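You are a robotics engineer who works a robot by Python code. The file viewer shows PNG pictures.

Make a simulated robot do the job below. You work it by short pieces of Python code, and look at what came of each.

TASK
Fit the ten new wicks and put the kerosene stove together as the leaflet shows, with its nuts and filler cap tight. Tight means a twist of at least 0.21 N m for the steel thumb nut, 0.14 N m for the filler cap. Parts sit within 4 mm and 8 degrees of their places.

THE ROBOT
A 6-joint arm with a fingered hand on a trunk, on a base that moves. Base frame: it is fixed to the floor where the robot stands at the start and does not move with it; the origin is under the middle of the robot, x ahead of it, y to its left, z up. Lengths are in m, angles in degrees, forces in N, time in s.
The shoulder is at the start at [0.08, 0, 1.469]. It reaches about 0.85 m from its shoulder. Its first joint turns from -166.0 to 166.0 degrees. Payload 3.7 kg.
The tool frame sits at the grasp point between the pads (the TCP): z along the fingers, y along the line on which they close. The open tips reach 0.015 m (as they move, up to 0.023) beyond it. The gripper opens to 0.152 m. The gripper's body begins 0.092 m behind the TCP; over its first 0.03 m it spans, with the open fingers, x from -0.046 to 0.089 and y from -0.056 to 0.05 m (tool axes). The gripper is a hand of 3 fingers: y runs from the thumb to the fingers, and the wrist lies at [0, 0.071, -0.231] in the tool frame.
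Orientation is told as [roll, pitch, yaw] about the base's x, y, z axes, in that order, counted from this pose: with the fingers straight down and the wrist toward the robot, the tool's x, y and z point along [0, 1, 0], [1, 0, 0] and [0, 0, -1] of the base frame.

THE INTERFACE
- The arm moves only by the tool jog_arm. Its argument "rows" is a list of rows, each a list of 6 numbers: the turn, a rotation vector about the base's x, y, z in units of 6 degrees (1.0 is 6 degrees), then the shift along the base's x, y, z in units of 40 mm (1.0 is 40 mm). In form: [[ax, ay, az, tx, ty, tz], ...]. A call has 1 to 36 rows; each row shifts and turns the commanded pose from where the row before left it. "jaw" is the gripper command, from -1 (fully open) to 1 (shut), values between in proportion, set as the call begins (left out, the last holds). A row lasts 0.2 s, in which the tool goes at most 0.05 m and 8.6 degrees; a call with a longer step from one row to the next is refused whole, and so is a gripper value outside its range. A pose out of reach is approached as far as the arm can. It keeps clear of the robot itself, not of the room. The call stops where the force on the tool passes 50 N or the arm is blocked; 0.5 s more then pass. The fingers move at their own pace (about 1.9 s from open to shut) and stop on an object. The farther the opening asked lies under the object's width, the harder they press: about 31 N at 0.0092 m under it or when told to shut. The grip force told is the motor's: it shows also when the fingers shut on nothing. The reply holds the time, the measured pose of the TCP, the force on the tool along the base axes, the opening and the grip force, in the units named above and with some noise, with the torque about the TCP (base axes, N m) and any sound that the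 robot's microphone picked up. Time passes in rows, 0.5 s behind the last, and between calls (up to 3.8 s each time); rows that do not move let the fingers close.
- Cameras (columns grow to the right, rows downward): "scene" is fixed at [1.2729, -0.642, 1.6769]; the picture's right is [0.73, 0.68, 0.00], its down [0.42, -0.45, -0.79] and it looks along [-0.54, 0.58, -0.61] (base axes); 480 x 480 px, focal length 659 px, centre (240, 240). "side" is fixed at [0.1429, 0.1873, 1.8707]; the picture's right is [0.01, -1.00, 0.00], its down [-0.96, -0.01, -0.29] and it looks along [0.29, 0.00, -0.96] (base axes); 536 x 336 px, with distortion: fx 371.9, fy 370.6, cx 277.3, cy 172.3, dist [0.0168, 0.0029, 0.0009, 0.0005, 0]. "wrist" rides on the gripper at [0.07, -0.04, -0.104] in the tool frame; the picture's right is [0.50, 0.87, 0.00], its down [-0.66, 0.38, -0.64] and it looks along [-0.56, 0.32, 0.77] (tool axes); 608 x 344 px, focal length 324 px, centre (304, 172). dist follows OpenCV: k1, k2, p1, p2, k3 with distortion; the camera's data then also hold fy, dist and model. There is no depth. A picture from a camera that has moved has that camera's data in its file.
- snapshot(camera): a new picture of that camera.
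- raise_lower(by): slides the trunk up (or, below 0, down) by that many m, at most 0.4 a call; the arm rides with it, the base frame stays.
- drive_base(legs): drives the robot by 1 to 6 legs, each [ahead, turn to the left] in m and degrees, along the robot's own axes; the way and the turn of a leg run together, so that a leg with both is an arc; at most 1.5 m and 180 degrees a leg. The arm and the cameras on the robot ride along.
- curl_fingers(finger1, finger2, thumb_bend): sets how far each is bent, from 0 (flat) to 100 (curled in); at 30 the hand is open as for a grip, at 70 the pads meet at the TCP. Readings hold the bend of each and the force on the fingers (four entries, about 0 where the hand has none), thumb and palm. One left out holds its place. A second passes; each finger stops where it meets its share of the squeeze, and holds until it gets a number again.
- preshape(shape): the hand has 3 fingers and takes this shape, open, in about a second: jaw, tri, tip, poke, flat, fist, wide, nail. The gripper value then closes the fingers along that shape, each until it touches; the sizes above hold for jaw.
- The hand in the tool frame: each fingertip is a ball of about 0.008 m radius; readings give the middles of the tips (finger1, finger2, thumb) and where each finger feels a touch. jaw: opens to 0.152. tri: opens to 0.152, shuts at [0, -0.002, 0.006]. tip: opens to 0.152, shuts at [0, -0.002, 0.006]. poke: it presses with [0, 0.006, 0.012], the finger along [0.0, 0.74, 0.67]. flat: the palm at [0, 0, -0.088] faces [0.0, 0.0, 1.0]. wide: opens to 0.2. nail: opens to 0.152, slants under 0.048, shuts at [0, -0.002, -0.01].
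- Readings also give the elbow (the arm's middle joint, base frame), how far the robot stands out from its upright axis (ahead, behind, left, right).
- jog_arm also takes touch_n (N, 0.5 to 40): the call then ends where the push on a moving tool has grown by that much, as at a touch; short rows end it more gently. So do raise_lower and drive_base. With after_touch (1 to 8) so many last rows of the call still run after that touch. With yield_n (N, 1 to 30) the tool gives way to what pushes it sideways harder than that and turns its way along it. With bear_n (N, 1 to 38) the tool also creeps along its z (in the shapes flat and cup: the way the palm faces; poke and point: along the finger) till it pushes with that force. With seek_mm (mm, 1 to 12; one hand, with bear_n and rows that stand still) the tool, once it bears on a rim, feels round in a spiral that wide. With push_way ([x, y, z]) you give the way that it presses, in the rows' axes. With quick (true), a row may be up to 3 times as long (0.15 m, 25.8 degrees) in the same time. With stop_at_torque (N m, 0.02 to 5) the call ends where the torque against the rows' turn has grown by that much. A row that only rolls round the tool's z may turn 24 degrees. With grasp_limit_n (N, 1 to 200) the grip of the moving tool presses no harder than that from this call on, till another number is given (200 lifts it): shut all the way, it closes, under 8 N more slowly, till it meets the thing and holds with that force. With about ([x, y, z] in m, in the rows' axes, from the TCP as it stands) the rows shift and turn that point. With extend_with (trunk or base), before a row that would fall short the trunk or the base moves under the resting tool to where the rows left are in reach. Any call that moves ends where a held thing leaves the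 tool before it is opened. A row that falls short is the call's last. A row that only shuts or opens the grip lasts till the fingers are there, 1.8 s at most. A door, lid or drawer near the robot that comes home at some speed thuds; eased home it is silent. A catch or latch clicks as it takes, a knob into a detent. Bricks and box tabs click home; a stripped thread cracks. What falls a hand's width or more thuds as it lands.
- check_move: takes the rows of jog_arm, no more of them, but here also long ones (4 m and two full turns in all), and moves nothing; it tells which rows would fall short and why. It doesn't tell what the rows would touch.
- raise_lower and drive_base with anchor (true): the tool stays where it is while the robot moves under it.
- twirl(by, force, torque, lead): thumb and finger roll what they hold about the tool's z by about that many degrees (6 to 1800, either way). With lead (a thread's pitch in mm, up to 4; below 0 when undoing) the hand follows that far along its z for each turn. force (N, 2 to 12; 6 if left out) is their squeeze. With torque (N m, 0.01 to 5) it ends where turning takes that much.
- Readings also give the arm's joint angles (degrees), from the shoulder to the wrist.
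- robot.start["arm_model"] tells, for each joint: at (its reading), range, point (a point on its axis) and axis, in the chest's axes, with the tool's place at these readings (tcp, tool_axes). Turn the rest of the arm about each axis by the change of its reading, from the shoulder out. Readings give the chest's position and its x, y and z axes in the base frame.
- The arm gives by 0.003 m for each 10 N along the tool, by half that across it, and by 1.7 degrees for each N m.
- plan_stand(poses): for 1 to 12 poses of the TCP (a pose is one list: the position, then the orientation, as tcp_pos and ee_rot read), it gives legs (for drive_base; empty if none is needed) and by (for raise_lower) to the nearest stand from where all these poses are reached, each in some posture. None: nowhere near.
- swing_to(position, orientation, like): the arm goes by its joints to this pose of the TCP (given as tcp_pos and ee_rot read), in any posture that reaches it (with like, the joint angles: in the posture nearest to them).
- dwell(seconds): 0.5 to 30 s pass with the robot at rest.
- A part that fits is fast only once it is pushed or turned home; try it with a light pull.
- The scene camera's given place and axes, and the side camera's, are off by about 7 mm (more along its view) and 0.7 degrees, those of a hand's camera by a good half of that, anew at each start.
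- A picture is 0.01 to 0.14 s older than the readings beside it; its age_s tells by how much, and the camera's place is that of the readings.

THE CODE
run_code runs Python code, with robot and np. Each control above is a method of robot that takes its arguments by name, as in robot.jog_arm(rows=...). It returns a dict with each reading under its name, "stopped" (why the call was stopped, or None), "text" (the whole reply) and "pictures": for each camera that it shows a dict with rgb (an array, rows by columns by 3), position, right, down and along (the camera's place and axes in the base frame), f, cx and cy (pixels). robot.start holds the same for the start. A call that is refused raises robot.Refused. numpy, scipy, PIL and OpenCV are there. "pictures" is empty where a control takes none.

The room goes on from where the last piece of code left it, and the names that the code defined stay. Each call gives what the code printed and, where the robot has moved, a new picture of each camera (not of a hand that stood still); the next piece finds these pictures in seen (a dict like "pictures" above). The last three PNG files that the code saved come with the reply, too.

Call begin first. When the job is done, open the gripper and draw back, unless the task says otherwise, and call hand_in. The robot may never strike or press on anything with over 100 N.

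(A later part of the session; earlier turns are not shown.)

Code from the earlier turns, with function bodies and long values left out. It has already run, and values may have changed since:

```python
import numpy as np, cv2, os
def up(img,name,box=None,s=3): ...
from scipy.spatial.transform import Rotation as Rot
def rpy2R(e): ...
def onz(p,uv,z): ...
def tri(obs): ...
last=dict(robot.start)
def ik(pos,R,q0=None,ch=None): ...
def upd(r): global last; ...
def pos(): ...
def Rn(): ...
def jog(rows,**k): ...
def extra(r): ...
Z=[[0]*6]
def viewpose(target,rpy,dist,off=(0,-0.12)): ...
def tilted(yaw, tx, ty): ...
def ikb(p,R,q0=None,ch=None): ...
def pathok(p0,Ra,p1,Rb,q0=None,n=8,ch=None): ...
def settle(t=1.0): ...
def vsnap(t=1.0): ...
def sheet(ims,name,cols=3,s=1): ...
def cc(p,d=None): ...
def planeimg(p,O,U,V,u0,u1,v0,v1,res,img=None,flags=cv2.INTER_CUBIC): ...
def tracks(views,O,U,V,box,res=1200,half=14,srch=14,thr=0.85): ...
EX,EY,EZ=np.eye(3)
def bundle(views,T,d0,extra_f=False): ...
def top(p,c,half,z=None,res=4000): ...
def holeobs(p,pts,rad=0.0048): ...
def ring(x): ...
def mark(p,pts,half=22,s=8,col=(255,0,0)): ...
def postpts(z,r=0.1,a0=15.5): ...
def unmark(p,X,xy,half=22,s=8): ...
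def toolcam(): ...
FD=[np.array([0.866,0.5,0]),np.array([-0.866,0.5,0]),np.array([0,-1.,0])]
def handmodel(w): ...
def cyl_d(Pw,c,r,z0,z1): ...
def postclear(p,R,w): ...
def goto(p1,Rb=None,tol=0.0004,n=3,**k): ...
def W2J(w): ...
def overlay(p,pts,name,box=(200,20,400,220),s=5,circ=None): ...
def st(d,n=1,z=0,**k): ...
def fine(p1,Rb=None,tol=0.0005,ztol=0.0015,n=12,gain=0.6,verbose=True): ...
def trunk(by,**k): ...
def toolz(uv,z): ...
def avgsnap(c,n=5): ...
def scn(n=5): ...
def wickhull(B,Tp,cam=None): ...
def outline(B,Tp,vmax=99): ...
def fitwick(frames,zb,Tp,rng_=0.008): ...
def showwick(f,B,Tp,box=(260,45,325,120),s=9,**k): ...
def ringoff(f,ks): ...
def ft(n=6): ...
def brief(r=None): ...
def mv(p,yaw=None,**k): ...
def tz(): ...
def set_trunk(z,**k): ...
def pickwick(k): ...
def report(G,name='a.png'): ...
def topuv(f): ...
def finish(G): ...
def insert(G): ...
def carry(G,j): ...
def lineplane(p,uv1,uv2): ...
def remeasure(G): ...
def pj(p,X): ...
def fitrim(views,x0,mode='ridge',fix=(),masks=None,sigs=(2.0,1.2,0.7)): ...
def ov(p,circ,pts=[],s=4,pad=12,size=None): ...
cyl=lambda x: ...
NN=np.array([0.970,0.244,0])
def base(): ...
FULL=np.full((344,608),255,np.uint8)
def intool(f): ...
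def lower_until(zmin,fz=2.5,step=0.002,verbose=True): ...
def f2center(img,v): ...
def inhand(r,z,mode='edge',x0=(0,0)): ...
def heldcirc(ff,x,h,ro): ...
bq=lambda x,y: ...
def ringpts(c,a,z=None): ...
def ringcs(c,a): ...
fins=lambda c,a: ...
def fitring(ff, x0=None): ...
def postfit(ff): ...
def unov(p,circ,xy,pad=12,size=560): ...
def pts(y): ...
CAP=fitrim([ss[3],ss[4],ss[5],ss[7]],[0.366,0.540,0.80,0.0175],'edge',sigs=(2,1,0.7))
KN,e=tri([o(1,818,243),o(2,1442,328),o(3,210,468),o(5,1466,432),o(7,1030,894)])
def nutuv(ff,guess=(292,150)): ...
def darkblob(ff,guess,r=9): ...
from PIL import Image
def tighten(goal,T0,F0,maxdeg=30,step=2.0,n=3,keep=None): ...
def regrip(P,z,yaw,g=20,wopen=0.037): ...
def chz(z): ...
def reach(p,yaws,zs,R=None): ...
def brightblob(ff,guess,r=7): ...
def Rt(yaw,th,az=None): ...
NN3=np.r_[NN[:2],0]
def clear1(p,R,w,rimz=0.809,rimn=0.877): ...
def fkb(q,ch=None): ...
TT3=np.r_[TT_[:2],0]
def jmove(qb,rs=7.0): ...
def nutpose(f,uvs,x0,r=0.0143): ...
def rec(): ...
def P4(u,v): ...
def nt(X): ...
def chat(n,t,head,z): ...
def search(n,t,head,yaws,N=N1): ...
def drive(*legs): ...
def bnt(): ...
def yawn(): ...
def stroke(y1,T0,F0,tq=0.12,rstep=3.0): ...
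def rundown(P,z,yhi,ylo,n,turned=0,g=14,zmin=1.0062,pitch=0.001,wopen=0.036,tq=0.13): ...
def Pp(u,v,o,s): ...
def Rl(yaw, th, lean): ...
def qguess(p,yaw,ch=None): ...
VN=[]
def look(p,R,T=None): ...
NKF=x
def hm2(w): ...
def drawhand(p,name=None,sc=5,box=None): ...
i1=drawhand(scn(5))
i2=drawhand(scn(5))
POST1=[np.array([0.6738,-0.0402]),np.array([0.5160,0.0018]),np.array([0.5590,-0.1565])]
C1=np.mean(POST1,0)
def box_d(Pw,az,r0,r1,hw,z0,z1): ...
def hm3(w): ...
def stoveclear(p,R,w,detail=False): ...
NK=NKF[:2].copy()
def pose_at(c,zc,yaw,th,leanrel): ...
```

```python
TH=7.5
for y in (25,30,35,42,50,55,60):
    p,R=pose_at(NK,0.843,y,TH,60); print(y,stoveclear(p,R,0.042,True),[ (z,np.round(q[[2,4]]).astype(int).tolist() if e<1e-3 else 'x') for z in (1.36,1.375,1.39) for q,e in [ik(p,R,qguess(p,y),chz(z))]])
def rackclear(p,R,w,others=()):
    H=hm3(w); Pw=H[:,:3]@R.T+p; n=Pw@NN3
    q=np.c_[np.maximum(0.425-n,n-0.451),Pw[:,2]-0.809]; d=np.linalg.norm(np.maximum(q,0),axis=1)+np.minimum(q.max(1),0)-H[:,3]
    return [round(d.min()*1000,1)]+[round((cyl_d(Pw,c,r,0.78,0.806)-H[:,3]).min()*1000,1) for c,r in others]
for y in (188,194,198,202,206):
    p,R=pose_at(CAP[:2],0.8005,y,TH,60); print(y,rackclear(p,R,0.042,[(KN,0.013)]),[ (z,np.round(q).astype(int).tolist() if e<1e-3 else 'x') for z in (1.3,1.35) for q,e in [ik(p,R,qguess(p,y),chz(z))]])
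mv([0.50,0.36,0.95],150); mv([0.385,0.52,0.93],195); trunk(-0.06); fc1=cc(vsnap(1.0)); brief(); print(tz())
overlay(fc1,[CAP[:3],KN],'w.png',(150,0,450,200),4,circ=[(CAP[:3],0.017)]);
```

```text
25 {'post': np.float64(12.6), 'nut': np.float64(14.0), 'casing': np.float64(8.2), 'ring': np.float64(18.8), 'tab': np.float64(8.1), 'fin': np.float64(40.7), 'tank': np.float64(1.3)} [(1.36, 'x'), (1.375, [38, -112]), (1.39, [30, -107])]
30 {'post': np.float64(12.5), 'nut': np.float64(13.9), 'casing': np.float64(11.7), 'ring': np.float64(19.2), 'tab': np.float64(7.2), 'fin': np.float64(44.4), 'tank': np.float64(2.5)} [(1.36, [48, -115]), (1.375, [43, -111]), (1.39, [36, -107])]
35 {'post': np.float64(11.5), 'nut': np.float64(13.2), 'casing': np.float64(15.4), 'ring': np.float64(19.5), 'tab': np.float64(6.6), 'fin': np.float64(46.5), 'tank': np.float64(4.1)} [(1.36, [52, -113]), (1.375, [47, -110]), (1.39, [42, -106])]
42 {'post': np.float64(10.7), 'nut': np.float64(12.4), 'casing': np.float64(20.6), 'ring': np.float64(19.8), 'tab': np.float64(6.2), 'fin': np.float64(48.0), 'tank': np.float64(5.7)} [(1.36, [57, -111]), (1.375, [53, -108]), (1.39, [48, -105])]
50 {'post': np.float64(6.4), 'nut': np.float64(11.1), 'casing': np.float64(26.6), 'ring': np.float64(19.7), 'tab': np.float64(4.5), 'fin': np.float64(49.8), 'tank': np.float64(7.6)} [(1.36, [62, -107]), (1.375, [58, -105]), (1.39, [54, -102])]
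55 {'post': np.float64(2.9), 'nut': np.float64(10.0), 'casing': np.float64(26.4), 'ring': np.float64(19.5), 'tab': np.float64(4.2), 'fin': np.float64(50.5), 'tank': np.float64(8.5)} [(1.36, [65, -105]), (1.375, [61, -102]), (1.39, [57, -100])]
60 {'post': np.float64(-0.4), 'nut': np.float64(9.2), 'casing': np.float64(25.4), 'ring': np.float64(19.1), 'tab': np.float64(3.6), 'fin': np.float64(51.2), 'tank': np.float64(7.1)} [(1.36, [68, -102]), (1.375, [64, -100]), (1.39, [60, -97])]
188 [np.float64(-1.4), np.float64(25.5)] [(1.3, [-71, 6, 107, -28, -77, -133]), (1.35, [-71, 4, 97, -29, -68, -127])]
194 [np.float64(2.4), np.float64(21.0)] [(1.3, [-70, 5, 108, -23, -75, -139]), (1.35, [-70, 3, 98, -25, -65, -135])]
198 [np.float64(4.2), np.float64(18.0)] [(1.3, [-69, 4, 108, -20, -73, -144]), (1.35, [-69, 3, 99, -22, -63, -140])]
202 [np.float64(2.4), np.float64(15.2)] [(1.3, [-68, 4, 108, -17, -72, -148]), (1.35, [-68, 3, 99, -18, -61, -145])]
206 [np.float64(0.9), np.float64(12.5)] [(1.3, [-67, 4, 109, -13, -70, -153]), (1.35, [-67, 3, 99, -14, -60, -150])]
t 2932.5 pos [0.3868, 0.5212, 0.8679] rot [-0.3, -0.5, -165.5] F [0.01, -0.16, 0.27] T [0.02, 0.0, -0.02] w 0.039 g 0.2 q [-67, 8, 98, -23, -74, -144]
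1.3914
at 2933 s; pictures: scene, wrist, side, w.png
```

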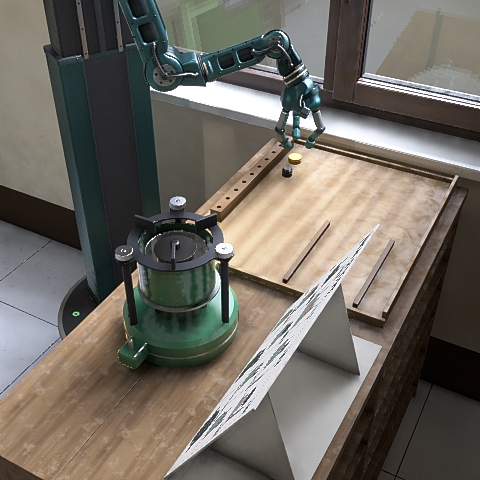

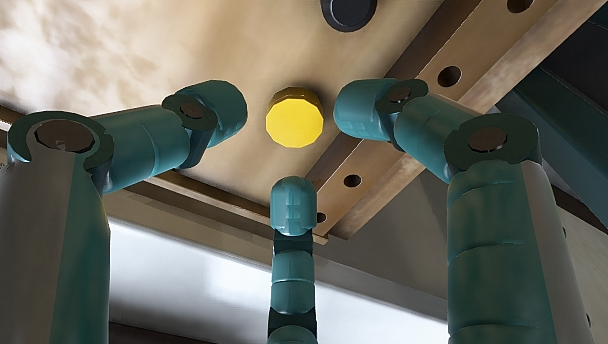

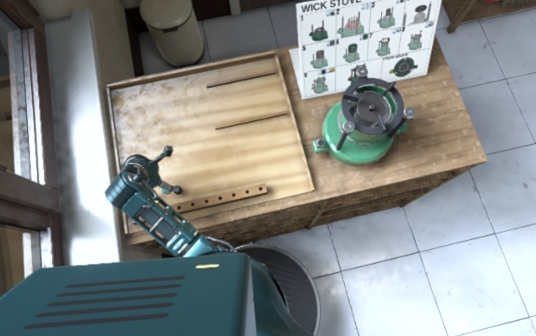

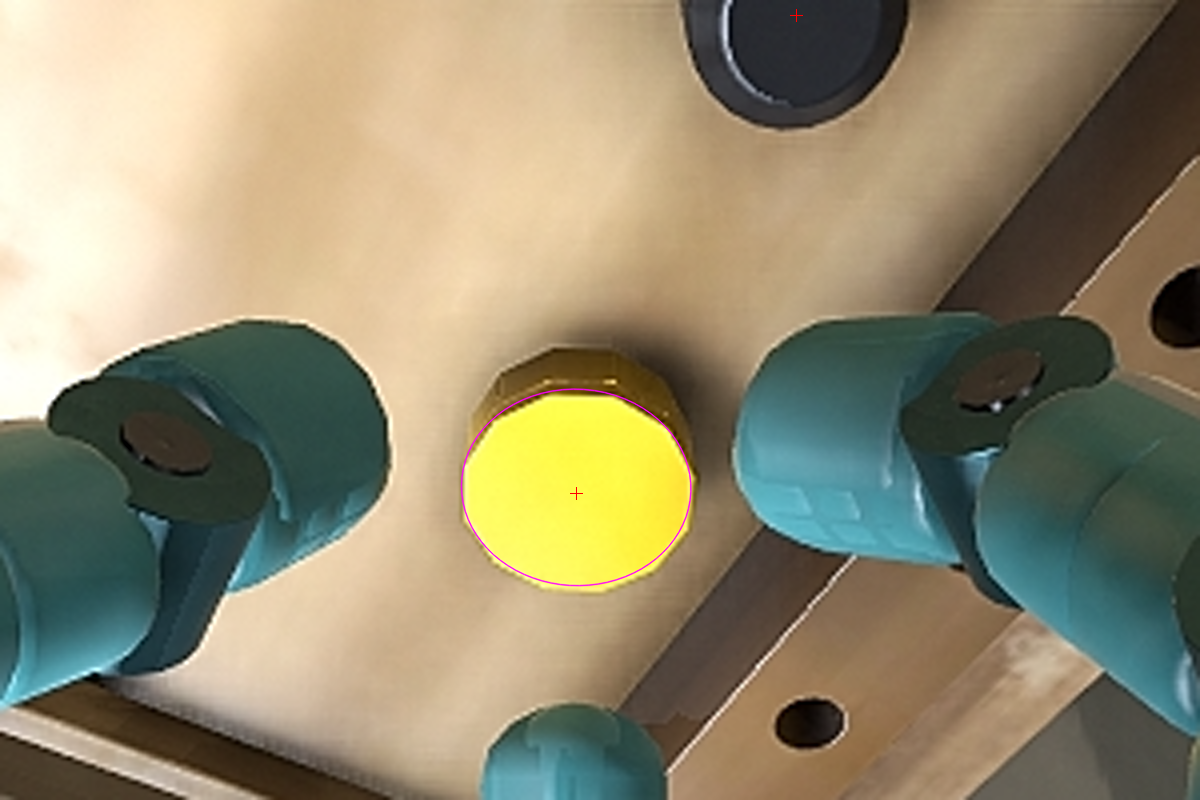

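```python
jog(Z*2,jaw=W2J(0.0435))
pc,Rc=pose_at(CAP[:2],0.8005,198,TH,60)
mv(pc+[0,0,0.06],Rc); trunk(-0.025); fine(pc+[0,0,0.035],Rc); fc2=cc(vsnap(1.0)); brief()
x=fitrim([fc1,fc2],[*CAP[:3],0.0172],'edge',masks=[FULL]*2,sigs=(1.5,0.8)); print(x)
x=fitrim([fc2],[*CAP[:2],0.8015,0.0172],'edge',fix=(2,),masks=[FULL],sigs=(1.5,0.8)); print(x); CP=x
Image.fromarray(ov(fc2,[(x[:3],x[3])],[x[:3]],size=500)).save('k.png')
for uv in [(1075/4+150,300/4),(855/4+150,560/4),(668/4+150,770/4)]: print('rack edge n',onz(fc1,uv,0.809)@NN3)
print('cap n',x[:3]@NN3)
```

```text
fine err [ 0.4 -0.3  0.2] it 11
t 2942.0 pos [0.3666, 0.5396, 0.8415] rot [-6.2, 3.9, -162.1] F [-0.03, -0.03, -0.16] T [0.01, 0.0, 0.04] w 0.0427 g 0.1 q [-69, 3, 102, -21, -66, -142]
[0.3585 0.5489 0.7847 0.019 ]
[0.365  0.5402 0.8015 0.017 ]
rack edge n 0.4484500350168967
rack edge n 0.4480383145393924
rack edge n 0.44896795667802347
cap n 0.4858892087628211
at 2942 s; pictures: scene, wrist, side, k.png
```

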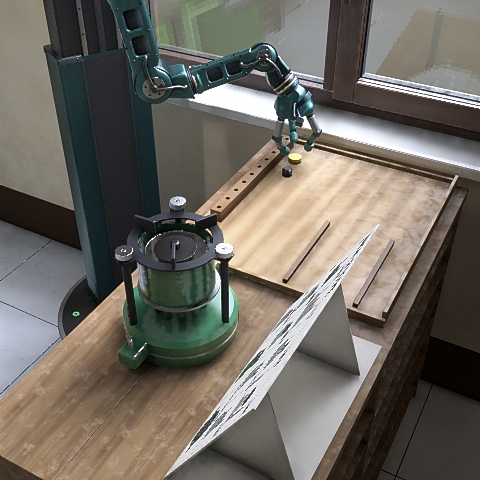

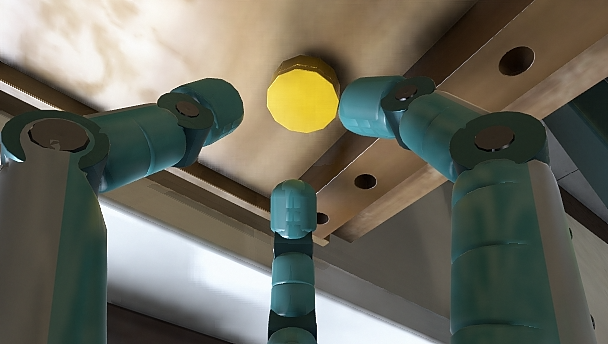

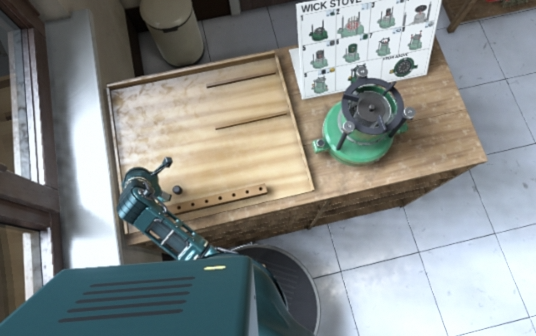

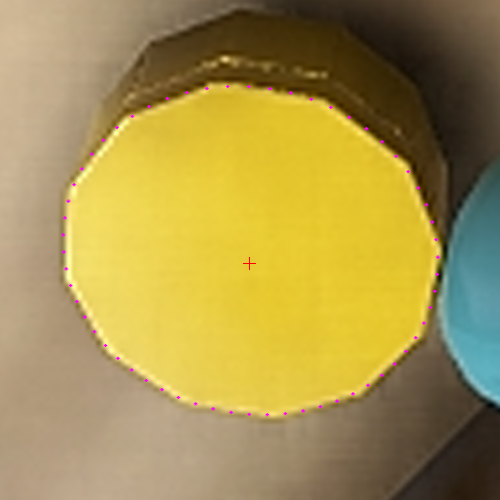

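```python
pc,Rc=pose_at(CP[:2],0.8005,198,TH,60)
fine(pc+[0,0,0.035],Rc)
trunk(0.820-pos()[2]); fe=cc(vsnap(0.7)); x=fitrim([fe],CP,'edge',fix=(2,3),masks=[FULL],sigs=(1.5,0.8)); print(x,x[:2]-(pos()+0.006*Rn()[:,2])[:2])
hit=lower_until(0.802,fz=0.9,step=0.002); print(hit,last.get('touch'),last['finger forces'])
fe=cc(vsnap(0.5)); x=fitrim([fe],CP,'edge',fix=(2,3),masks=[FULL],sigs=(1.5,0.8)); print(x,x[:2]-(pos()+0.006*Rn()[:,2])[:2])
print('tips',np.round(np.array(last['fingertips'])@Rn().T+pos(),4))
up(fe['rgb'],'w.png',(180,50,420,250),4)
```

```text
fine err [-0.1  0.4 -0. ] it 2
[0.3648 0.5411 0.8015 0.017 ] [-0.0024  0.0001]
    [0.3655 0.5417 0.8185] [ 0.64 -0.23  0.13] [-0.03, 0.01, 0.02]
    [0.3656 0.5421 0.8155] [0.1  0.22 0.31] [0.01, -0.02, 0.0]
    [0.366  0.5402 0.8135] [ 0.35 -0.61  0.4 ] [0.0, 0.02, 0.02]
    [0.3665 0.5399 0.812 ] [ 0.19 -0.11  0.08] [0.01, 0.02, 0.01]
    [0.3661 0.5409 0.81  ] [1.93 0.8  2.45] [0.05, 0.18, -0.09]
True [None, [-0.0402, 0.03, -0.0058], None] [0.0, 3.3, 0.0, 0.0, 0.0, 0.0]
[0.3649 0.5403 0.8015 0.017 ] [-0.0014 -0.0013]
tips [[0.3605 0.5122 0.8   ]
 [0.3433 0.5617 0.8055]
 [0.3958 0.5514 0.8057]]
at 2953 s; pictures: scene, wrist, side, w.png
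```

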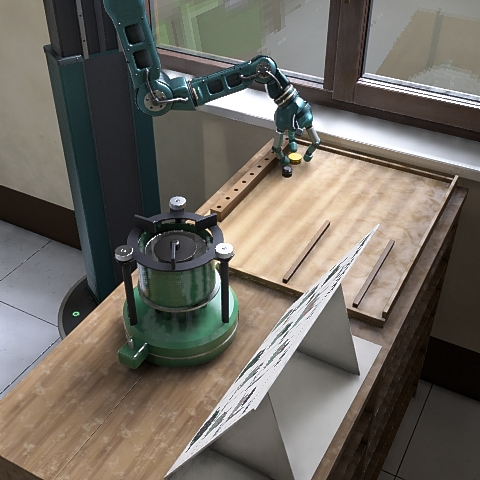

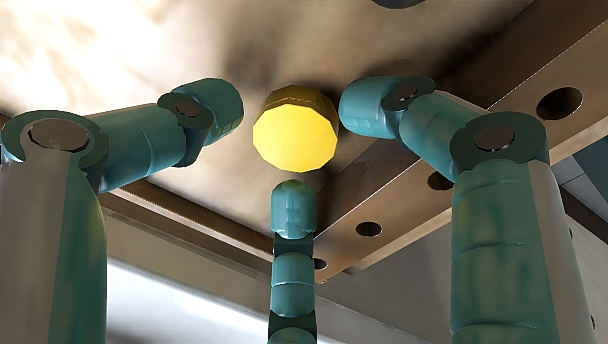

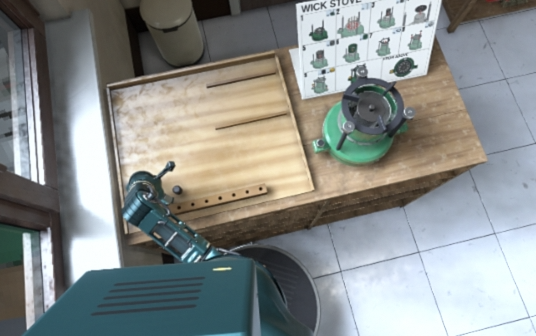

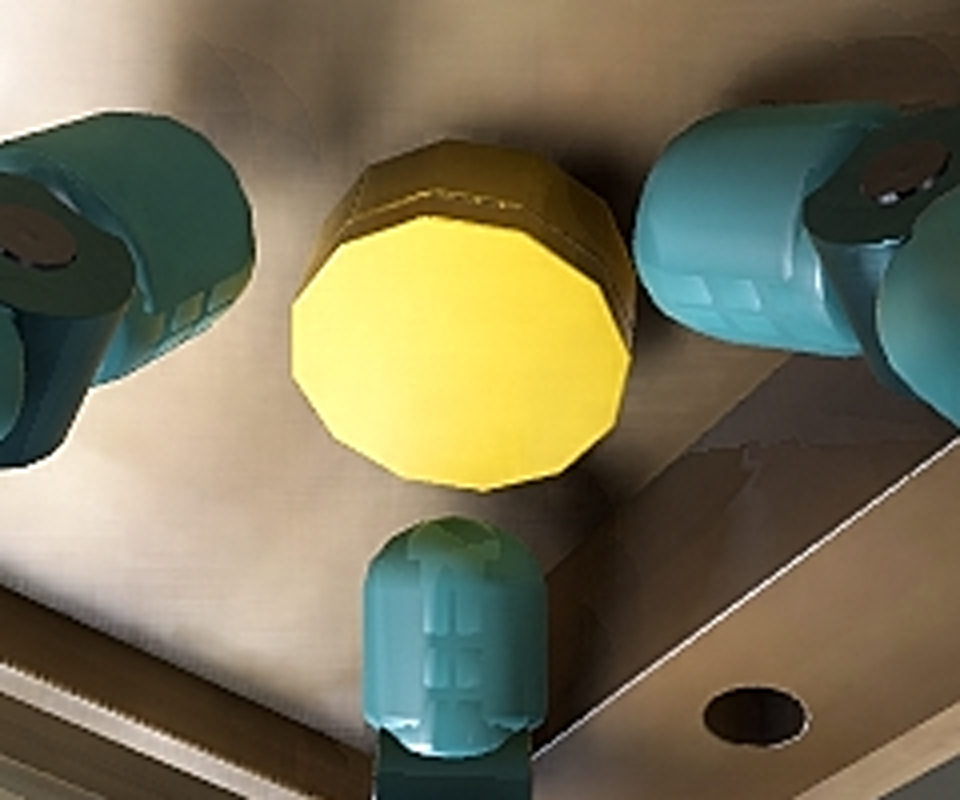

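```python
tp=np.array([-0.0402,0.03,-0.0058])@Rn().T+pos(); print(tp,tp@NN3,tp@TT3)
trunk(0.006); settle(0.5); brief()
e1=[(1075/4+150,300/4),(855/4+150,560/4),(668/4+150,770/4)]
e2=[(960/4+180,440/4+50),(535/4+180,757/4+50)]
for z in (0.809,0.812,0.815,0.818,0.821):
    print(z,[round(onz(fc1,uv,z)@NN3,4) for uv in e1],[round(onz(fe,uv,z)@NN3,4) for uv in e2])
for uv in [(785/4+180,352/4+50),(560/4+180,560/4+50)]: print('foot',onz(fe,uv,0.787)@NN3)
for uv in [(1165/4+150,0),(935/4+150,310/4),(620/4+150,705/4)]: print('foot',onz(fc1,uv,0.787)@NN3)
print(tri([(fc1,(811/4+150-.4,723/4-.4)),(fe,(756/4+180-.4,716/4+50-.4))]))
```

```text
[0.325  0.5688 0.8183] 0.45403216376567096 0.47239478311582567
t 2953.9 pos [0.3653, 0.5404, 0.8156] rot [-6.2, 3.8, -162.1] F [0.02, 0.09, -0.13] T [0.03, 0.02, 0.0] w 0.0427 g 0.1 q [-69, 3, 103, -21, -67, -142]
0.809 [np.float64(0.4485), np.float64(0.448), np.float64(0.449)] [np.float64(0.4464), np.float64(0.4464)]
0.812 [np.float64(0.4501), np.float64(0.4497), np.float64(0.4507)] [np.float64(0.4487), np.float64(0.4487)]
0.815 [np.float64(0.4518), np.float64(0.4514), np.float64(0.4523)] [np.float64(0.451), np.float64(0.4511)]
0.818 [np.float64(0.4535), np.float64(0.4531), np.float64(0.454)] [np.float64(0.4533), np.float64(0.4534)]
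0.821 [np.float64(0.4552), np.float64(0.4548), np.float64(0.4557)] [np.float64(0.4557), np.float64(0.4557)]
foot 0.45331230871901906
foot 0.45265745864102136
foot 0.45434718223546505
foot 0.4527428101889792
foot 0.45325494005624656
(array([0.3168, 0.5387, 0.8157]), [0.0005, 0.0005])
at 2954 s; pictures: scene, wrist, side
```

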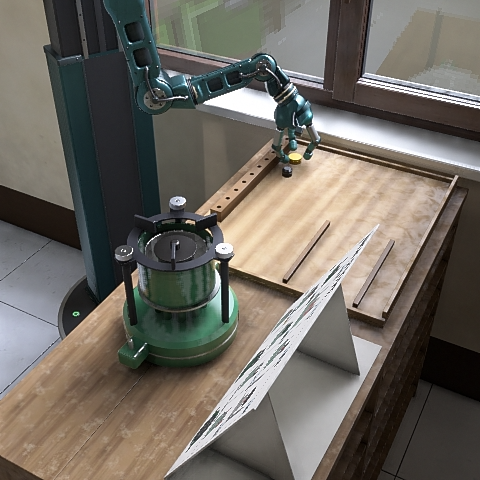

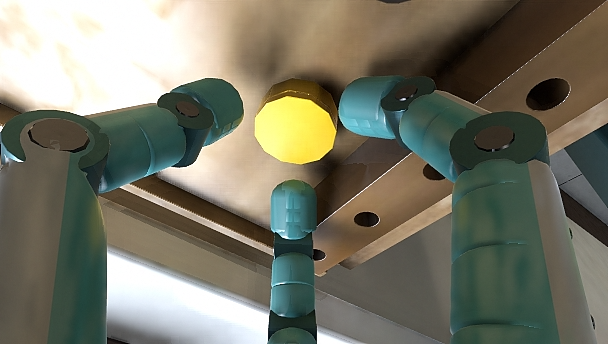

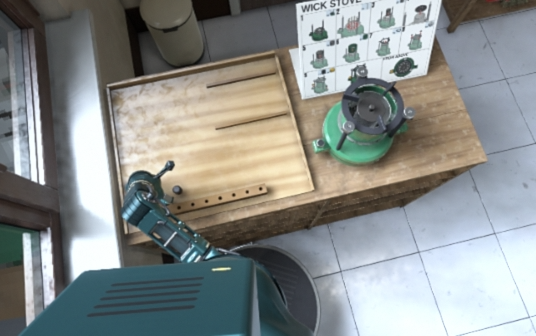

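```python
def rackclear(p,R,w,others=()):
    H=hm3(w); Pw=H[:,:3]@R.T+p; n=Pw@NN3
    q=np.c_[np.maximum(0.425-n,n-0.4535),Pw[:,2]-0.818]; d=np.linalg.norm(np.maximum(q,0),axis=1)+np.minimum(q.max(1),0)-H[:,3]
    return [round(float(d.min())*1000,1)]+[round(float((cyl_d(Pw,c,r,0.78,0.806)-H[:,3]).min())*1000,1) for c,r in others]
print('at touch',rackclear(np.array([0.3661,0.5409,0.81]),Rc,0.0427))
CP=np.array([0.3649,0.5404,0.8015,0.017])
for th,lean in [(0,0),(3,14),(5,14),(7,14),(9,14)]:
    s=''
    for y in (190,192,194,196,198):
        R=Rl(y,th,lean); tips=np.array([0.025*d+0.006*EZ for d in FD])@R.T
        p=np.r_[CP[:2]+0.001*NN[:2],0]-0.006*R[:,2]*[1,1,0]; p[2]=0.8025-tips[:,2].max()
        s+=' %d:%s/%s'%(y,rackclear(p,R,0.039),rackclear(p,R,0.034))
    print(th,np.round(tips[:,2]+p[2],4),s)
```

```text
at touch [-1.0]
0 [0.8025 0.8025 0.8025]  190:[-1.9]/[-0.9] 192:[-0.7]/[0.2] 194:[0.5]/[1.4] 196:[-0.5]/[0.3] 198:[-1.7]/[-0.8]
3 [0.8023 0.8025 0.8005]  190:[-0.8]/[0.1] 192:[0.3]/[1.2] 194:[1.6]/[2.4] 196:[0.5]/[1.3] 198:[-0.7]/[0.2]
5 [0.8022 0.8025 0.7991]  190:[-0.1]/[0.8] 192:[1.1]/[1.9] 194:[2.3]/[3.1] 196:[1.2]/[2.0] 198:[0.0]/[0.9]
7 [0.8021 0.8025 0.7978]  190:[0.6]/[1.5] 192:[1.8]/[2.6] 194:[3.0]/[3.8] 196:[1.9]/[2.7] 198:[0.8]/[1.6]
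9 [0.802  0.8025 0.7964]  190:[1.4]/[2.2] 192:[2.5]/[3.3] 194:[3.7]/[4.5] 196:[2.7]/[3.5] 198:[1.5]/[2.4]
at 2954 s; pictures: none, as the robot has not moved
```

```python
Rc=Rl(194,5,14); pc=np.r_[CP[:2]+0.0005*NN[:2]-0.006*Rc[:2,2],0.823]
trunk(0.008); mv(pc,Rc,rstep=3); jog(Z*2,jaw=W2J(0.040)); fine(pc,Rc)
fe=cc(vsnap(0.7)); x=fitrim([fe],CP,'edge',fix=(2,3),masks=[FULL],sigs=(1.5,0.8)); d=x[:2]-(pos()+0.006*Rn()[:,2])[:2]; print(x,d,last['gripper_width'])
if np.linalg.norm(d+0.0005*NN[:2])>0.001: fine(pos()+np.r_[d+0.0005*NN[:2],0],Rc)
hit=lower_until(0.805,fz=0.9,step=0.002); print(hit,last.get('touch'),last['finger forces'])
fe=cc(vsnap(0.5)); x=fitrim([fe],CP,'edge',fix=(2,3),masks=[FULL],sigs=(1.5,0.8)); print(x,x[:2]-(pos()+0.006*Rn()[:,2])[:2])
print('tips',np.round(np.array(last['fingertips'])@Rn().T+pos(),4))
up(fe['rgb'],'w.png',(180,50,420,250),4)
```

```text
fine err [-0.1 -0.3  1.1] it 0
[0.3643 0.5408 0.8015 0.017 ] [-0.001   0.0006] 0.039
    [0.3659 0.5405 0.8225] [-0.21  0.12  0.05] [0.0, -0.03, -0.02]
    [0.3663 0.5398 0.8212] [-0.21  0.42 -0.14] [0.03, 0.0, 0.01]
    [0.365  0.5397 0.8202] [-0.24  0.23 -0.08] [0.01, -0.05, -0.01]
    [0.3656 0.5412 0.8173] [ 0.19  0.2  -0.18] [0.02, -0.02, -0.01]
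    [0.3651 0.5404 0.8158] [-0.02 -0.03  0.23] [-0.01, 0.01, -0.04]
    [0.3647 0.5402 0.8117] [-0.04  0.65  0.03] [0.0, -0.01, -0.01]
    [0.3649 0.5392 0.8124] [-0.14  0.53 -0.02] [0.0, -0.01, 0.0]
    [0.3662 0.5398 0.8091] [-0.2   0.36 -0.14] [0.0, 0.01, -0.01]
    [0.366  0.5412 0.8075] [0.47 0.07 0.04] [-0.01, 0.02, 0.02]
    [0.3664 0.5402 0.8069] [ 0.16 -0.04  2.07] [0.03, -0.1, 0.05]
True [None, None, [0.0015, -0.0297, 0.0163]] [0.1, 0.0, 0.0, 0.0, 2.1, 0.0]
[0.3655 0.5403 0.8015 0.017 ] [-0.0003  0.0002]
tips [[0.358  0.5134 0.802 ]
 [0.3463 0.5604 0.8025]
 [0.3925 0.547  0.7986]]
at 2972 s; pictures: scene, wrist, side, w.png
```

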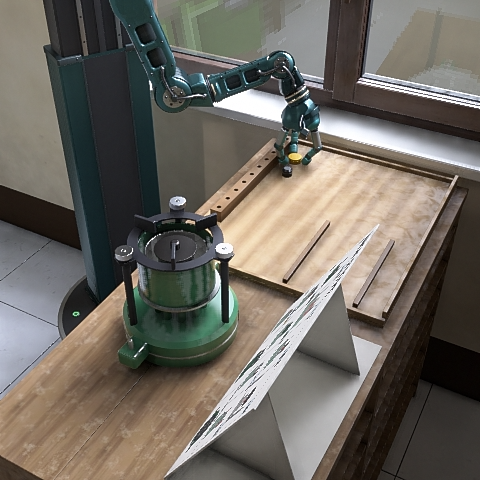

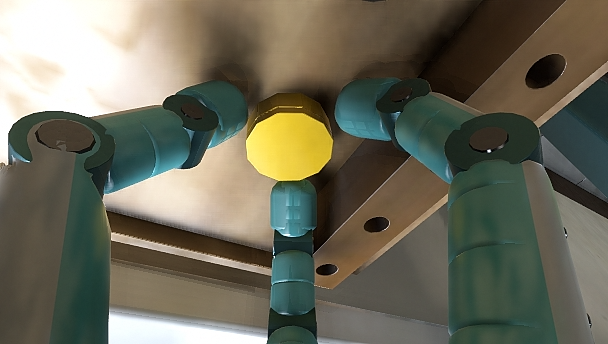

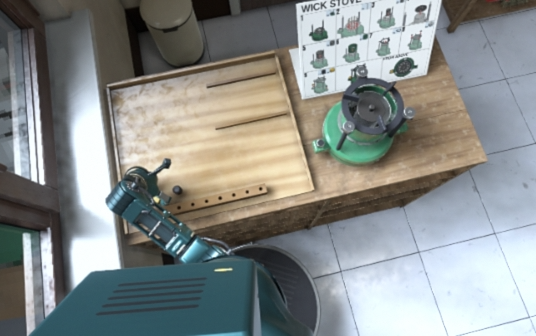

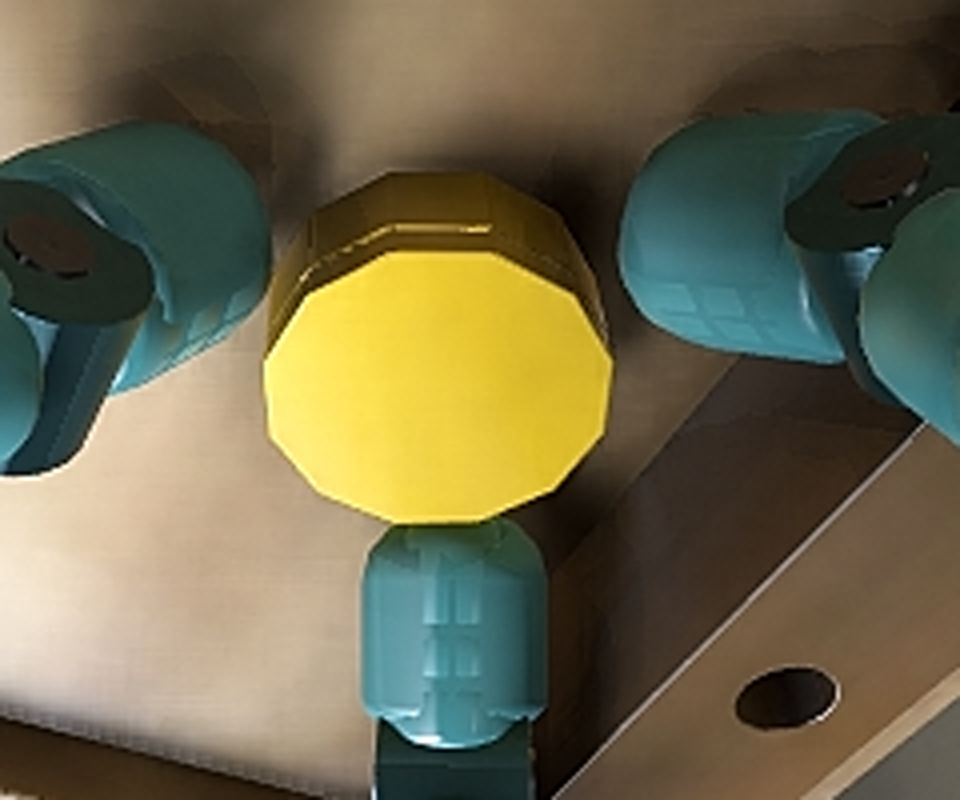

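```python
f0=fe
jog(Z*4,jaw=1.0,grasp_limit_n=6); settle(0.6); brief(); print(last['finger forces'],last.get('touch'))
f1=vsnap(0.5)
tt=last.get('touch')
if tt and all(t is not None and t[2]<0.0095 for t in tt):
    jog(Z*2,jaw=1.0,grasp_limit_n=9); trunk(0.004); trunk(0.006)
f2=vsnap(0.5); brief(); print(last['finger forces'],last.get('touch'))
sheet([f['rgb'][80:210,220:370] for f in (f0,f1,f2)],'k.png',3,3)
```

```text
t 2973.3 pos [0.3654, 0.5404, 0.805] rot [-0.2, -4.6, -166.0] F [0.25, -0.04, 0.4] T [-0.02, -0.02, -0.02] w 0.0323 g 6.5 q [-70, 11, 95, -22, -78, -141]
[5.3, 5.4, 0.0, 0.0, 5.2, 0.0] [[0.0136, 0.0075, 0.0061], [-0.0148, 0.009, 0.0045], [-0.0002, -0.019, 0.0048]]
t 2976.7 pos [0.3664, 0.5411, 0.8143] rot [-0.2, -4.6, -166.0] F [0.2, 0.09, -0.31] T [-0.01, -0.02, -0.01] w 0.0321 g 9.3 q [-70, 11, 96, -22, -79, -141]
[7.6, 7.7, 0.1, 0.0, 8.0, 0.0] [[0.015, 0.0071, 0.0057], [-0.0147, 0.0084, 0.0047], [0.0002, -0.0184, 0.0048]]
at 2977 s; pictures: scene, wrist, side, k.png
```

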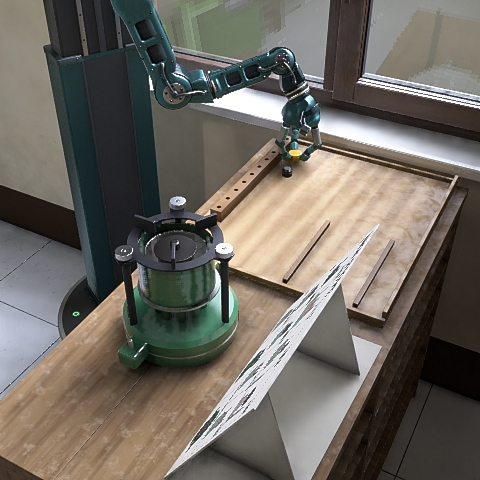

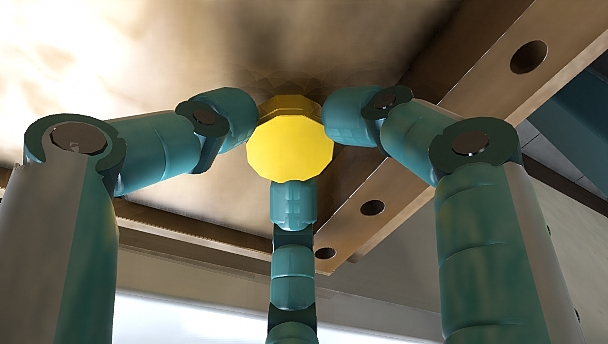

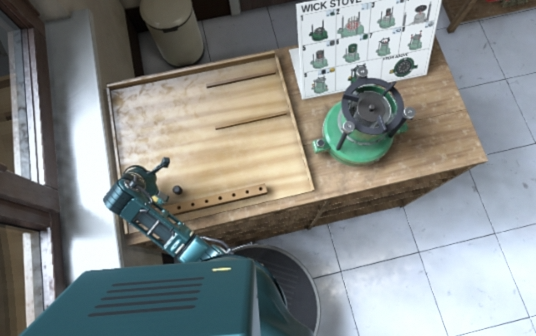

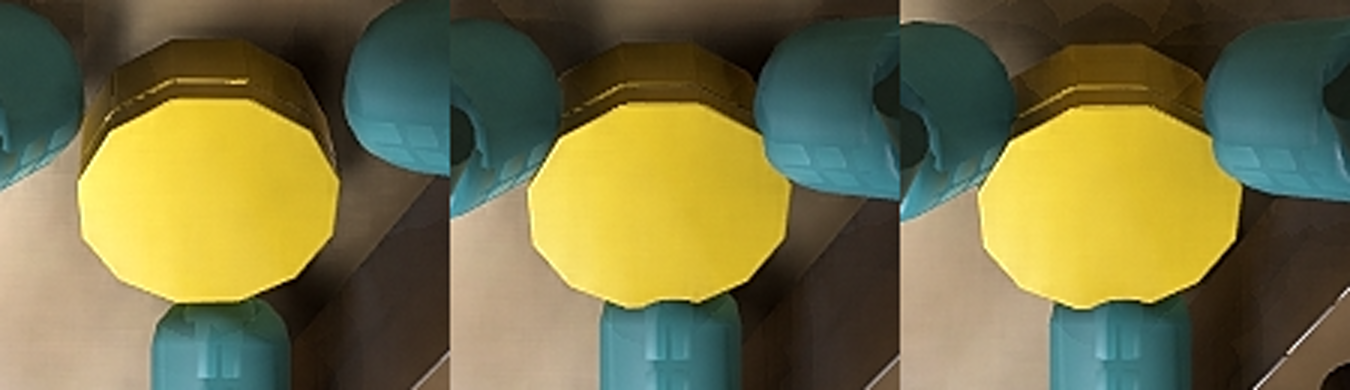

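```python
Rk=Rn().copy(); trunk(0.035)
mv([0.45,0.53,0.85],Rk,step=0.02); Rk2=Rot.from_rotvec([0,0,np.radians(-30)]).as_matrix()@Rk
mv([0.51,0.44,0.85],Rk2,step=0.02); fine([0.51,0.44,0.85],Rk2,tol=0.002); trunk(0.815-pos()[2]); print(last['elbow'])
hit=lower_until(0.80,fz=0.9,step=0.002); print(hit,last.get('touch'))
jog(Z*2,jaw=W2J(0.040)); trunk(0.004); jog(Z*2,jaw=W2J(0.046)); trunk(0.03)
c0=(pos()+0.006*Rn()[:,2])[:2]
pc,Rc=pose_at(c0,0.8005,160,TH,60); mv(pc+[0,0,0.035],Rc,rstep=3); fine(pc+[0,0,0.035],Rc)
fe=cc(vsnap(0.7)); x=fitrim([fe],[*c0,0.802,0.017],'edge',fix=(2,3),masks=[FULL],sigs=(3,1.5,0.8)); print(x); CP=x
Image.fromarray(ov(fe,[(x[:3],x[3])],[x[:3]],size=400)).save('k.png')
```

```text
fine err [-0.6  1.   0.8] it 0
[0.2336, 0.3164, 1.0333]
    [0.5109 0.4388 0.812 ] [-0.1  -0.43  0.  ] [0.0, 0.01, 0.02]
    [0.5091 0.4384 0.8102] [ 0.03 -0.25  0.13] [0.02, -0.01, 0.0]
    [0.5091 0.4397 0.8093] [-0.24 -0.47 -0.1 ] [-0.02, -0.01, -0.01]
    [0.5095 0.4398 0.8063] [-0.04 -0.43 -0.39] [0.0, 0.01, 0.0]
    [0.5089 0.4393 0.8043] [ 0.12 -0.57  0.83] [0.0, -0.02, 0.0]
    [0.509  0.4393 0.804 ] [-0.57 -0.34  3.71] [-0.06, -0.1, 0.01]
True [[0.0153, 0.0079, 0.0061], [-0.0157, 0.0087, 0.0051], [0.0008, -0.0203, 0.0068]]
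  fine err [ 0.9  0.9 -1.3] it 12
[0.5073 0.4405 0.802  0.017 ]
at 3004 s; pictures: scene, wrist, side, k.png
```

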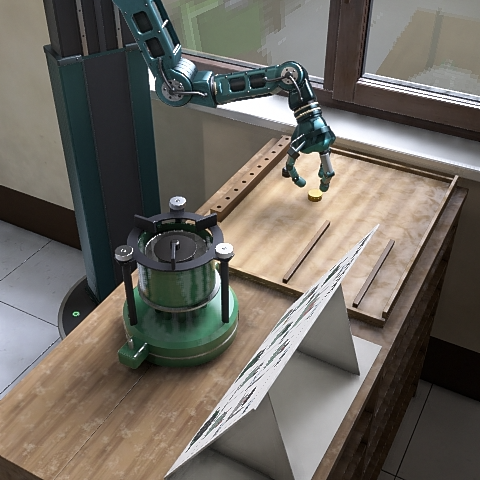

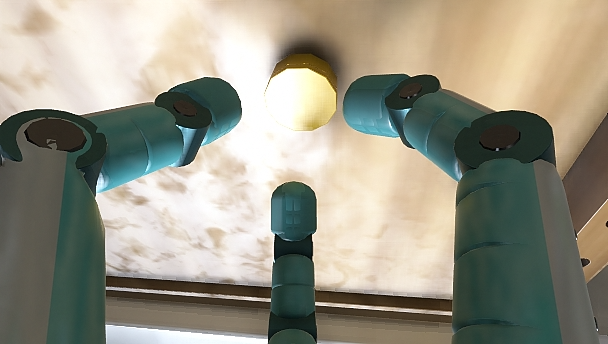

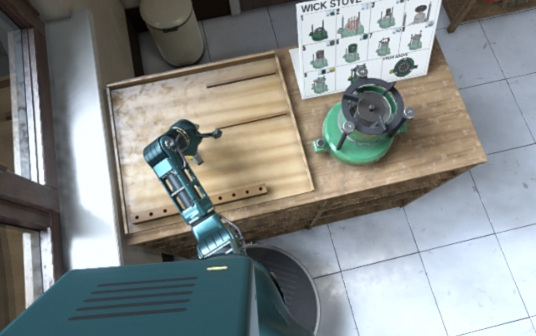

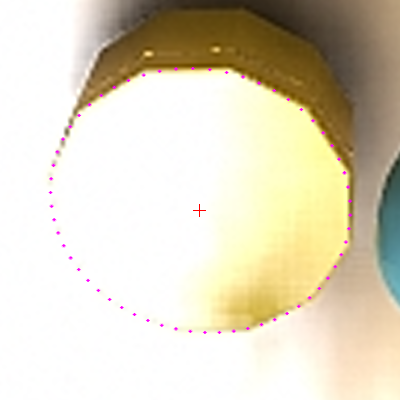

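```python
pc,Rc=pose_at(CP[:2],0.8005,160,TH,60); jog(Z*2,jaw=W2J(0.043))
fine(pc+[0,0,0.035],Rc); trunk(0.815-pos()[2]); fine(np.r_[pc[:2],0.815],Rc)
hit=lower_until(0.803,fz=0.7,step=0.0015); print(hit,last.get('touch'),last['finger forces'])
f0=cc(vsnap(0.5)); print('tips',np.round(np.array(last['fingertips'])@Rn().T+pos(),4))
jog(Z*4,jaw=1.0,grasp_limit_n=6); settle(0.6); brief(); print(last['finger forces'],last.get('touch'))
f1=cc(vsnap(0.5)); tt=last.get('touch')
if tt and all(t is not None and t[2]<0.0095 for t in tt):
    jog(Z*2,jaw=1.0,grasp_limit_n=10); f1=cc(vsnap(0.6)); Rpick=Rn().copy(); ppick=pos(); trunk(0.004); trunk(0.006)
f2=cc(vsnap(0.5)); brief(); print(last['finger forces'],last.get('touch'))
sheet([f['rgb'][80:210,220:370] for f in (f0,f1,f2)],'k.png',3,3)
```

```text
fine err [0.1 0.4 0.1] it 2
  fine err [ 0.2 -0.   0.8] it 2
    [0.5065 0.4398 0.8132] [-0.07  0.    0.09] [0.0, 0.01, 0.03]
    [0.5061 0.4393 0.8117] [0.1  0.13 0.2 ] [-0.01, -0.01, 0.02]
    [0.5057 0.4407 0.8102] [ 0.52 -0.04  0.52] [-0.02, 0.03, 0.0]
    [0.5062 0.4392 0.8093] [0.07 0.08 0.58] [-0.03, 0.03, -0.01]
    [0.5065 0.4401 0.8078] [ 0.17 -0.14  0.63] [-0.02, 0.02, -0.01]
    [0.5063 0.44   0.8074] [-0.22 -0.38  2.59] [-0.07, 0.06, 0.0]
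True [[0.024, 0.0152, 0.0147], None, None] [3.0, 0.0, 0.0, 0.1, 0.0, 0.0]
tips [[0.4846 0.4219 0.7985]
 [0.5017 0.4697 0.8042]
 [0.5353 0.4303 0.803 ]]
t 3019.8 pos [0.5051, 0.4405, 0.8055] rot [-6.3, 3.8, 160.0] F [-0.23, 0.19, 0.42] T [0.0, -0.04, 0.03] w 0.0321 g 4.6 q [-49, 14, 90, -32, -73, -123]
[3.0, 3.6, 0.0, 0.0, 3.6, 0.1] [[0.0136, 0.0088, 0.0054], [-0.0156, 0.0083, 0.0055], [-0.0007, -0.0178, 0.0059]]
t 3023.6 pos [0.5056, 0.4398, 0.8158] rot [-6.4, 3.8, 160.0] F [-0.13, 0.35, -0.04] T [-0.02, 0.02, 0.05] w 0.033 g 7.2 q [-49, 14, 90, -32, -73, -124]
[5.3, 6.2, 0.0, 0.0, 6.2, 0.0] [[0.0141, 0.0083, 0.005], [-0.016, 0.0093, 0.0052], [-0.0011, -0.017, 0.005]]
at 3024 s; pictures: scene, wrist, side, k.png
```

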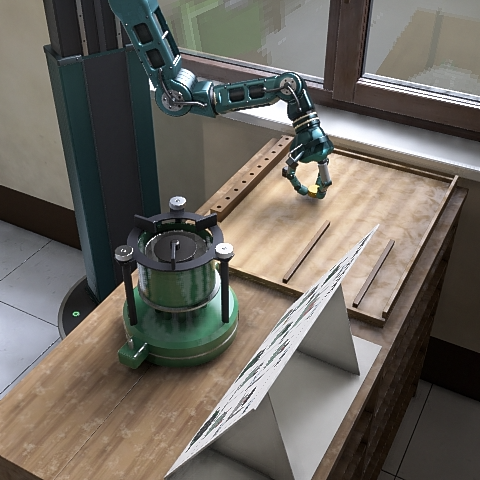

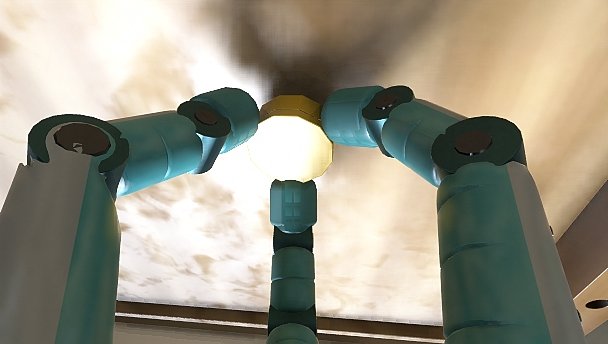

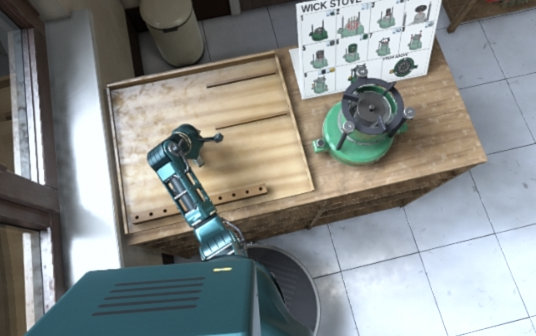

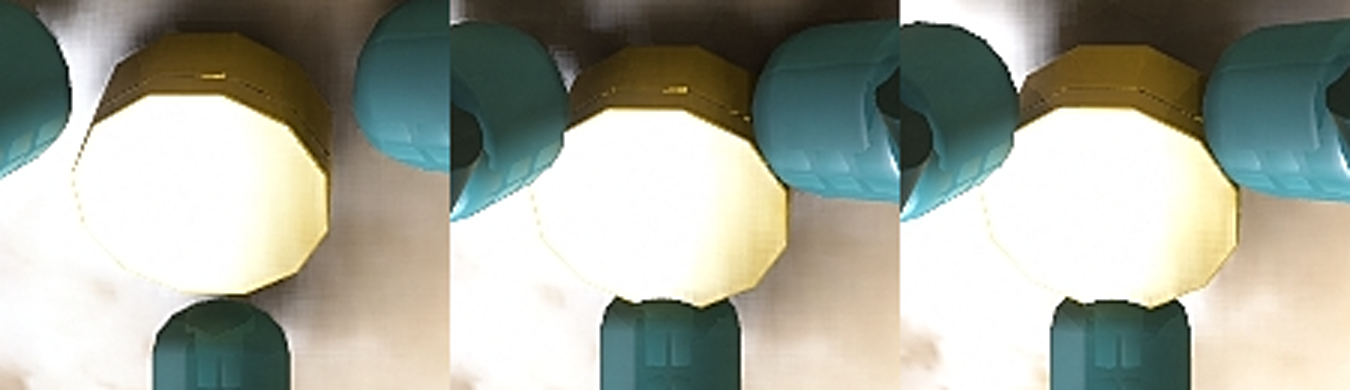

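```python
print(ppick, tz())
for y in (40,45,50):
    print(y,[(dz,round(stoveclear(*pose_at(NK,0.843+dz,y,TH,60),0.033)*1000,1)) for dz in (0,0.005,0.01,0.015,0.02,0.025,0.03,0.04)])
p45,R45=pose_at(NK,0.843,45,TH,60); u90=np.array([0,1.,0])
print([(d_,round(stoveclear(p45+[0,0,0.024]+d_*u90,R45,0.033)*1000,1)) for d_ in (0,0.01,0.02,0.04,0.06,0.1)])
trunk(0.085); print(tz(),pos())
mv([0.53,0.28,0.90],Rl(115,TH,175),step=0.02,rstep=5)
upd(robot.raise_lower(by=1.435-tz(),anchor=True)); brief()
print(pathok(pos(),Rn(),np.array([0.505,0.16,0.90]),Rl(70,TH,130)))
print(pathok(np.array([0.505,0.16,0.90]),Rl(70,TH,130),p45+[0,0.06,0.9-p45[2]],R45,q0=qguess(p45,70)))
```

```text
[0.5052 0.4405 0.8053] 1.3332
40 [(0, np.float64(6.2)), (0.005, np.float64(4.7)), (0.01, np.float64(4.5)), (0.015, np.float64(2.2)), (0.02, np.float64(1.2)), (0.025, np.float64(1.2)), (0.03, np.float64(-0.1)), (0.04, np.float64(-0.0))]
45 [(0, np.float64(5.4)), (0.005, np.float64(3.3)), (0.01, np.float64(2.9)), (0.015, np.float64(0.7)), (0.02, np.float64(-0.5)), (0.025, np.float64(-0.5)), (0.03, np.float64(-1.7)), (0.04, np.float64(-1.6))]
50 [(0, np.float64(4.5)), (0.005, np.float64(2.2)), (0.01, np.float64(1.8)), (0.015, np.float64(-0.1)), (0.02, np.float64(-1.5)), (0.025, np.float64(-1.5)), (0.03, np.float64(-2.2)), (0.04, np.float64(-2.1))]
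[(0, np.float64(-0.5)), (0.01, np.float64(9.5)), (0.02, np.float64(19.2)), (0.04, np.float64(38.5)), (0.06, np.float64(58.0)), (0.1, np.float64(97.6))]
1.4177 [0.5063 0.4396 0.9002]
t 3028.8 pos [0.531, 0.2803, 0.9001] rot [-6.7, 4.0, 114.6] F [-0.2, -0.4, 0.2] T [0.0, 0.01, 0.01] w 0.0323 g 7.8 q [-33, 14, 85, -43, -86, -98]
(9.412541321511727e-12, array([[ -31.2407,   15.0964,   84.1711,  -43.3896,  -89.1225,  -94.7393],
       [ -29.6104,   15.3621,   83.7924,  -43.9698,  -91.7658,  -91.8329],
       [ -27.8728,   15.7303,   83.2607,  -44.3952,  -94.326 ,  -88.9865],
       [ -26.0325,   16.1999,   82.5749,  -44.6721,  -96.7969,  -86.1815],
       [ -24.0952,   16.7709,   81.7322,  -44.8045,  -99.1731,  -83.3997],
       [ -22.0678,   17.4436,   80.7282,  -44.7948, -101.4496,  -80.6228],
       [ -19.9577,   18.2193,   79.5564,  -44.6433, -103.6217,  -77.8325],
       [ -17.7731,   19.1001,   78.209 ,  -44.3484, -105.684 ,  -75.0102]]))
(1.4691715207795845e-08, array([[ -16.8907,   20.5571,   75.9309,  -43.991 , -106.6458,  -72.7517],
       [ -16.0053,   22.0574,   73.5398,  -43.5446, -107.5427,  -70.4242],
       [ -15.1176,   23.6055,   71.0248,  -43.0055, -108.3656,  -68.0218],
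       [ -14.2281,   25.2071,   68.372 ,  -42.3698, -109.1042,  -65.5383],
       [ -13.3374,   26.8698,   65.5638,  -41.6339, -109.7454,  -62.9671],
       [ -12.446 ,   28.6034,   62.5771,  -40.794 , -110.2732,  -60.3009],
       [ -11.5545,   30.4213,   59.3811,  -39.8464, -110.6671,  -57.5312],
       [ -10.6634,   32.3422,   55.9327,  -38.7875, -110.8999,  -54.6473]]))
at 3029 s; pictures: scene, wrist, side
```

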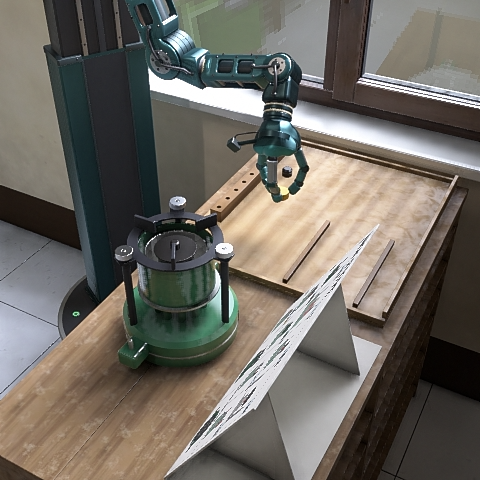

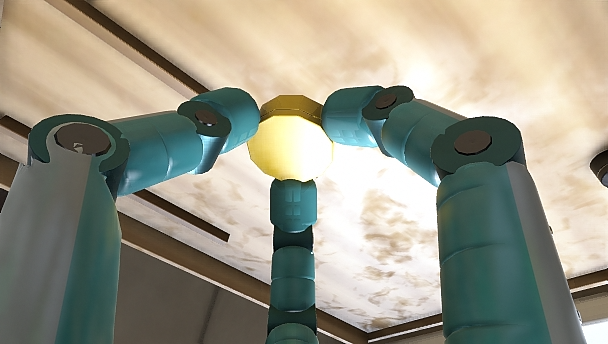

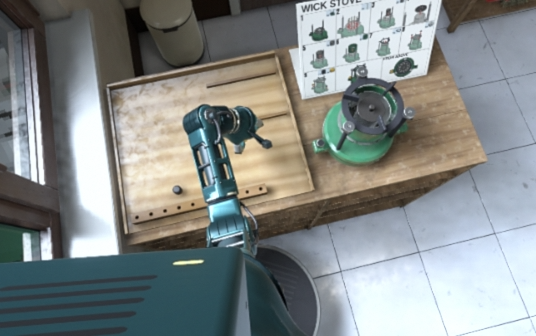

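```python
pN,RN=pose_at(NK,0.843,38,8.5,60)
print([(dz,round(stoveclear(pN+[0,0,dz],RN,0.033)*1000,1)) for dz in (0,0.005,0.01,0.015,0.02,0.025)])
mv([0.505,0.16,0.90],Rl(70,TH,130),step=0.015,rstep=4)
mv([pN[0]+0.005,pN[1]+0.06,0.90],RN,step=0.01,rstep=4); brief()
ff=vsnap(0.7)
# cap top in the tool frame: fit in the world with a level circle
g=pos()+0.004*Rn()[:,2]; fw=cc(ff); x=fitrim([fw],[*g,0.017],'edge',fix=(3,),masks=[FULL],sigs=(1.5,0.8)); print('cap top',x,x[:3]-pos(),Rn().T@(x[:3]-pos()))
overlay(fw,[np.r_[NK,0.844]],'w.png',(100,0,420,240),4,circ=[(np.r_[NK,0.844],0.012),(x[:3],0.017)]);
```

```text
[(0, np.float64(6.1)), (0.005, np.float64(6.6)), (0.01, np.float64(6.0)), (0.015, np.float64(3.6)), (0.02, np.float64(3.0)), (0.025, np.float64(3.1))]
t 3033.8 pos [0.5361, 0.1144, 0.9002] rot [-7.3, 4.0, 37.8] F [-0.1, -0.4, 0.0] T [-0.03, 0.03, 0.02] w 0.032 g 9.0 q [-10, 36, 49, -36, -112, -46]
cap top [0.5353 0.1153 0.8969 0.017 ] [-0.0007  0.0006 -0.0034] [0.0013 0.0001 0.0032]
at 3034 s; pictures: scene, wrist, side, w.png
```

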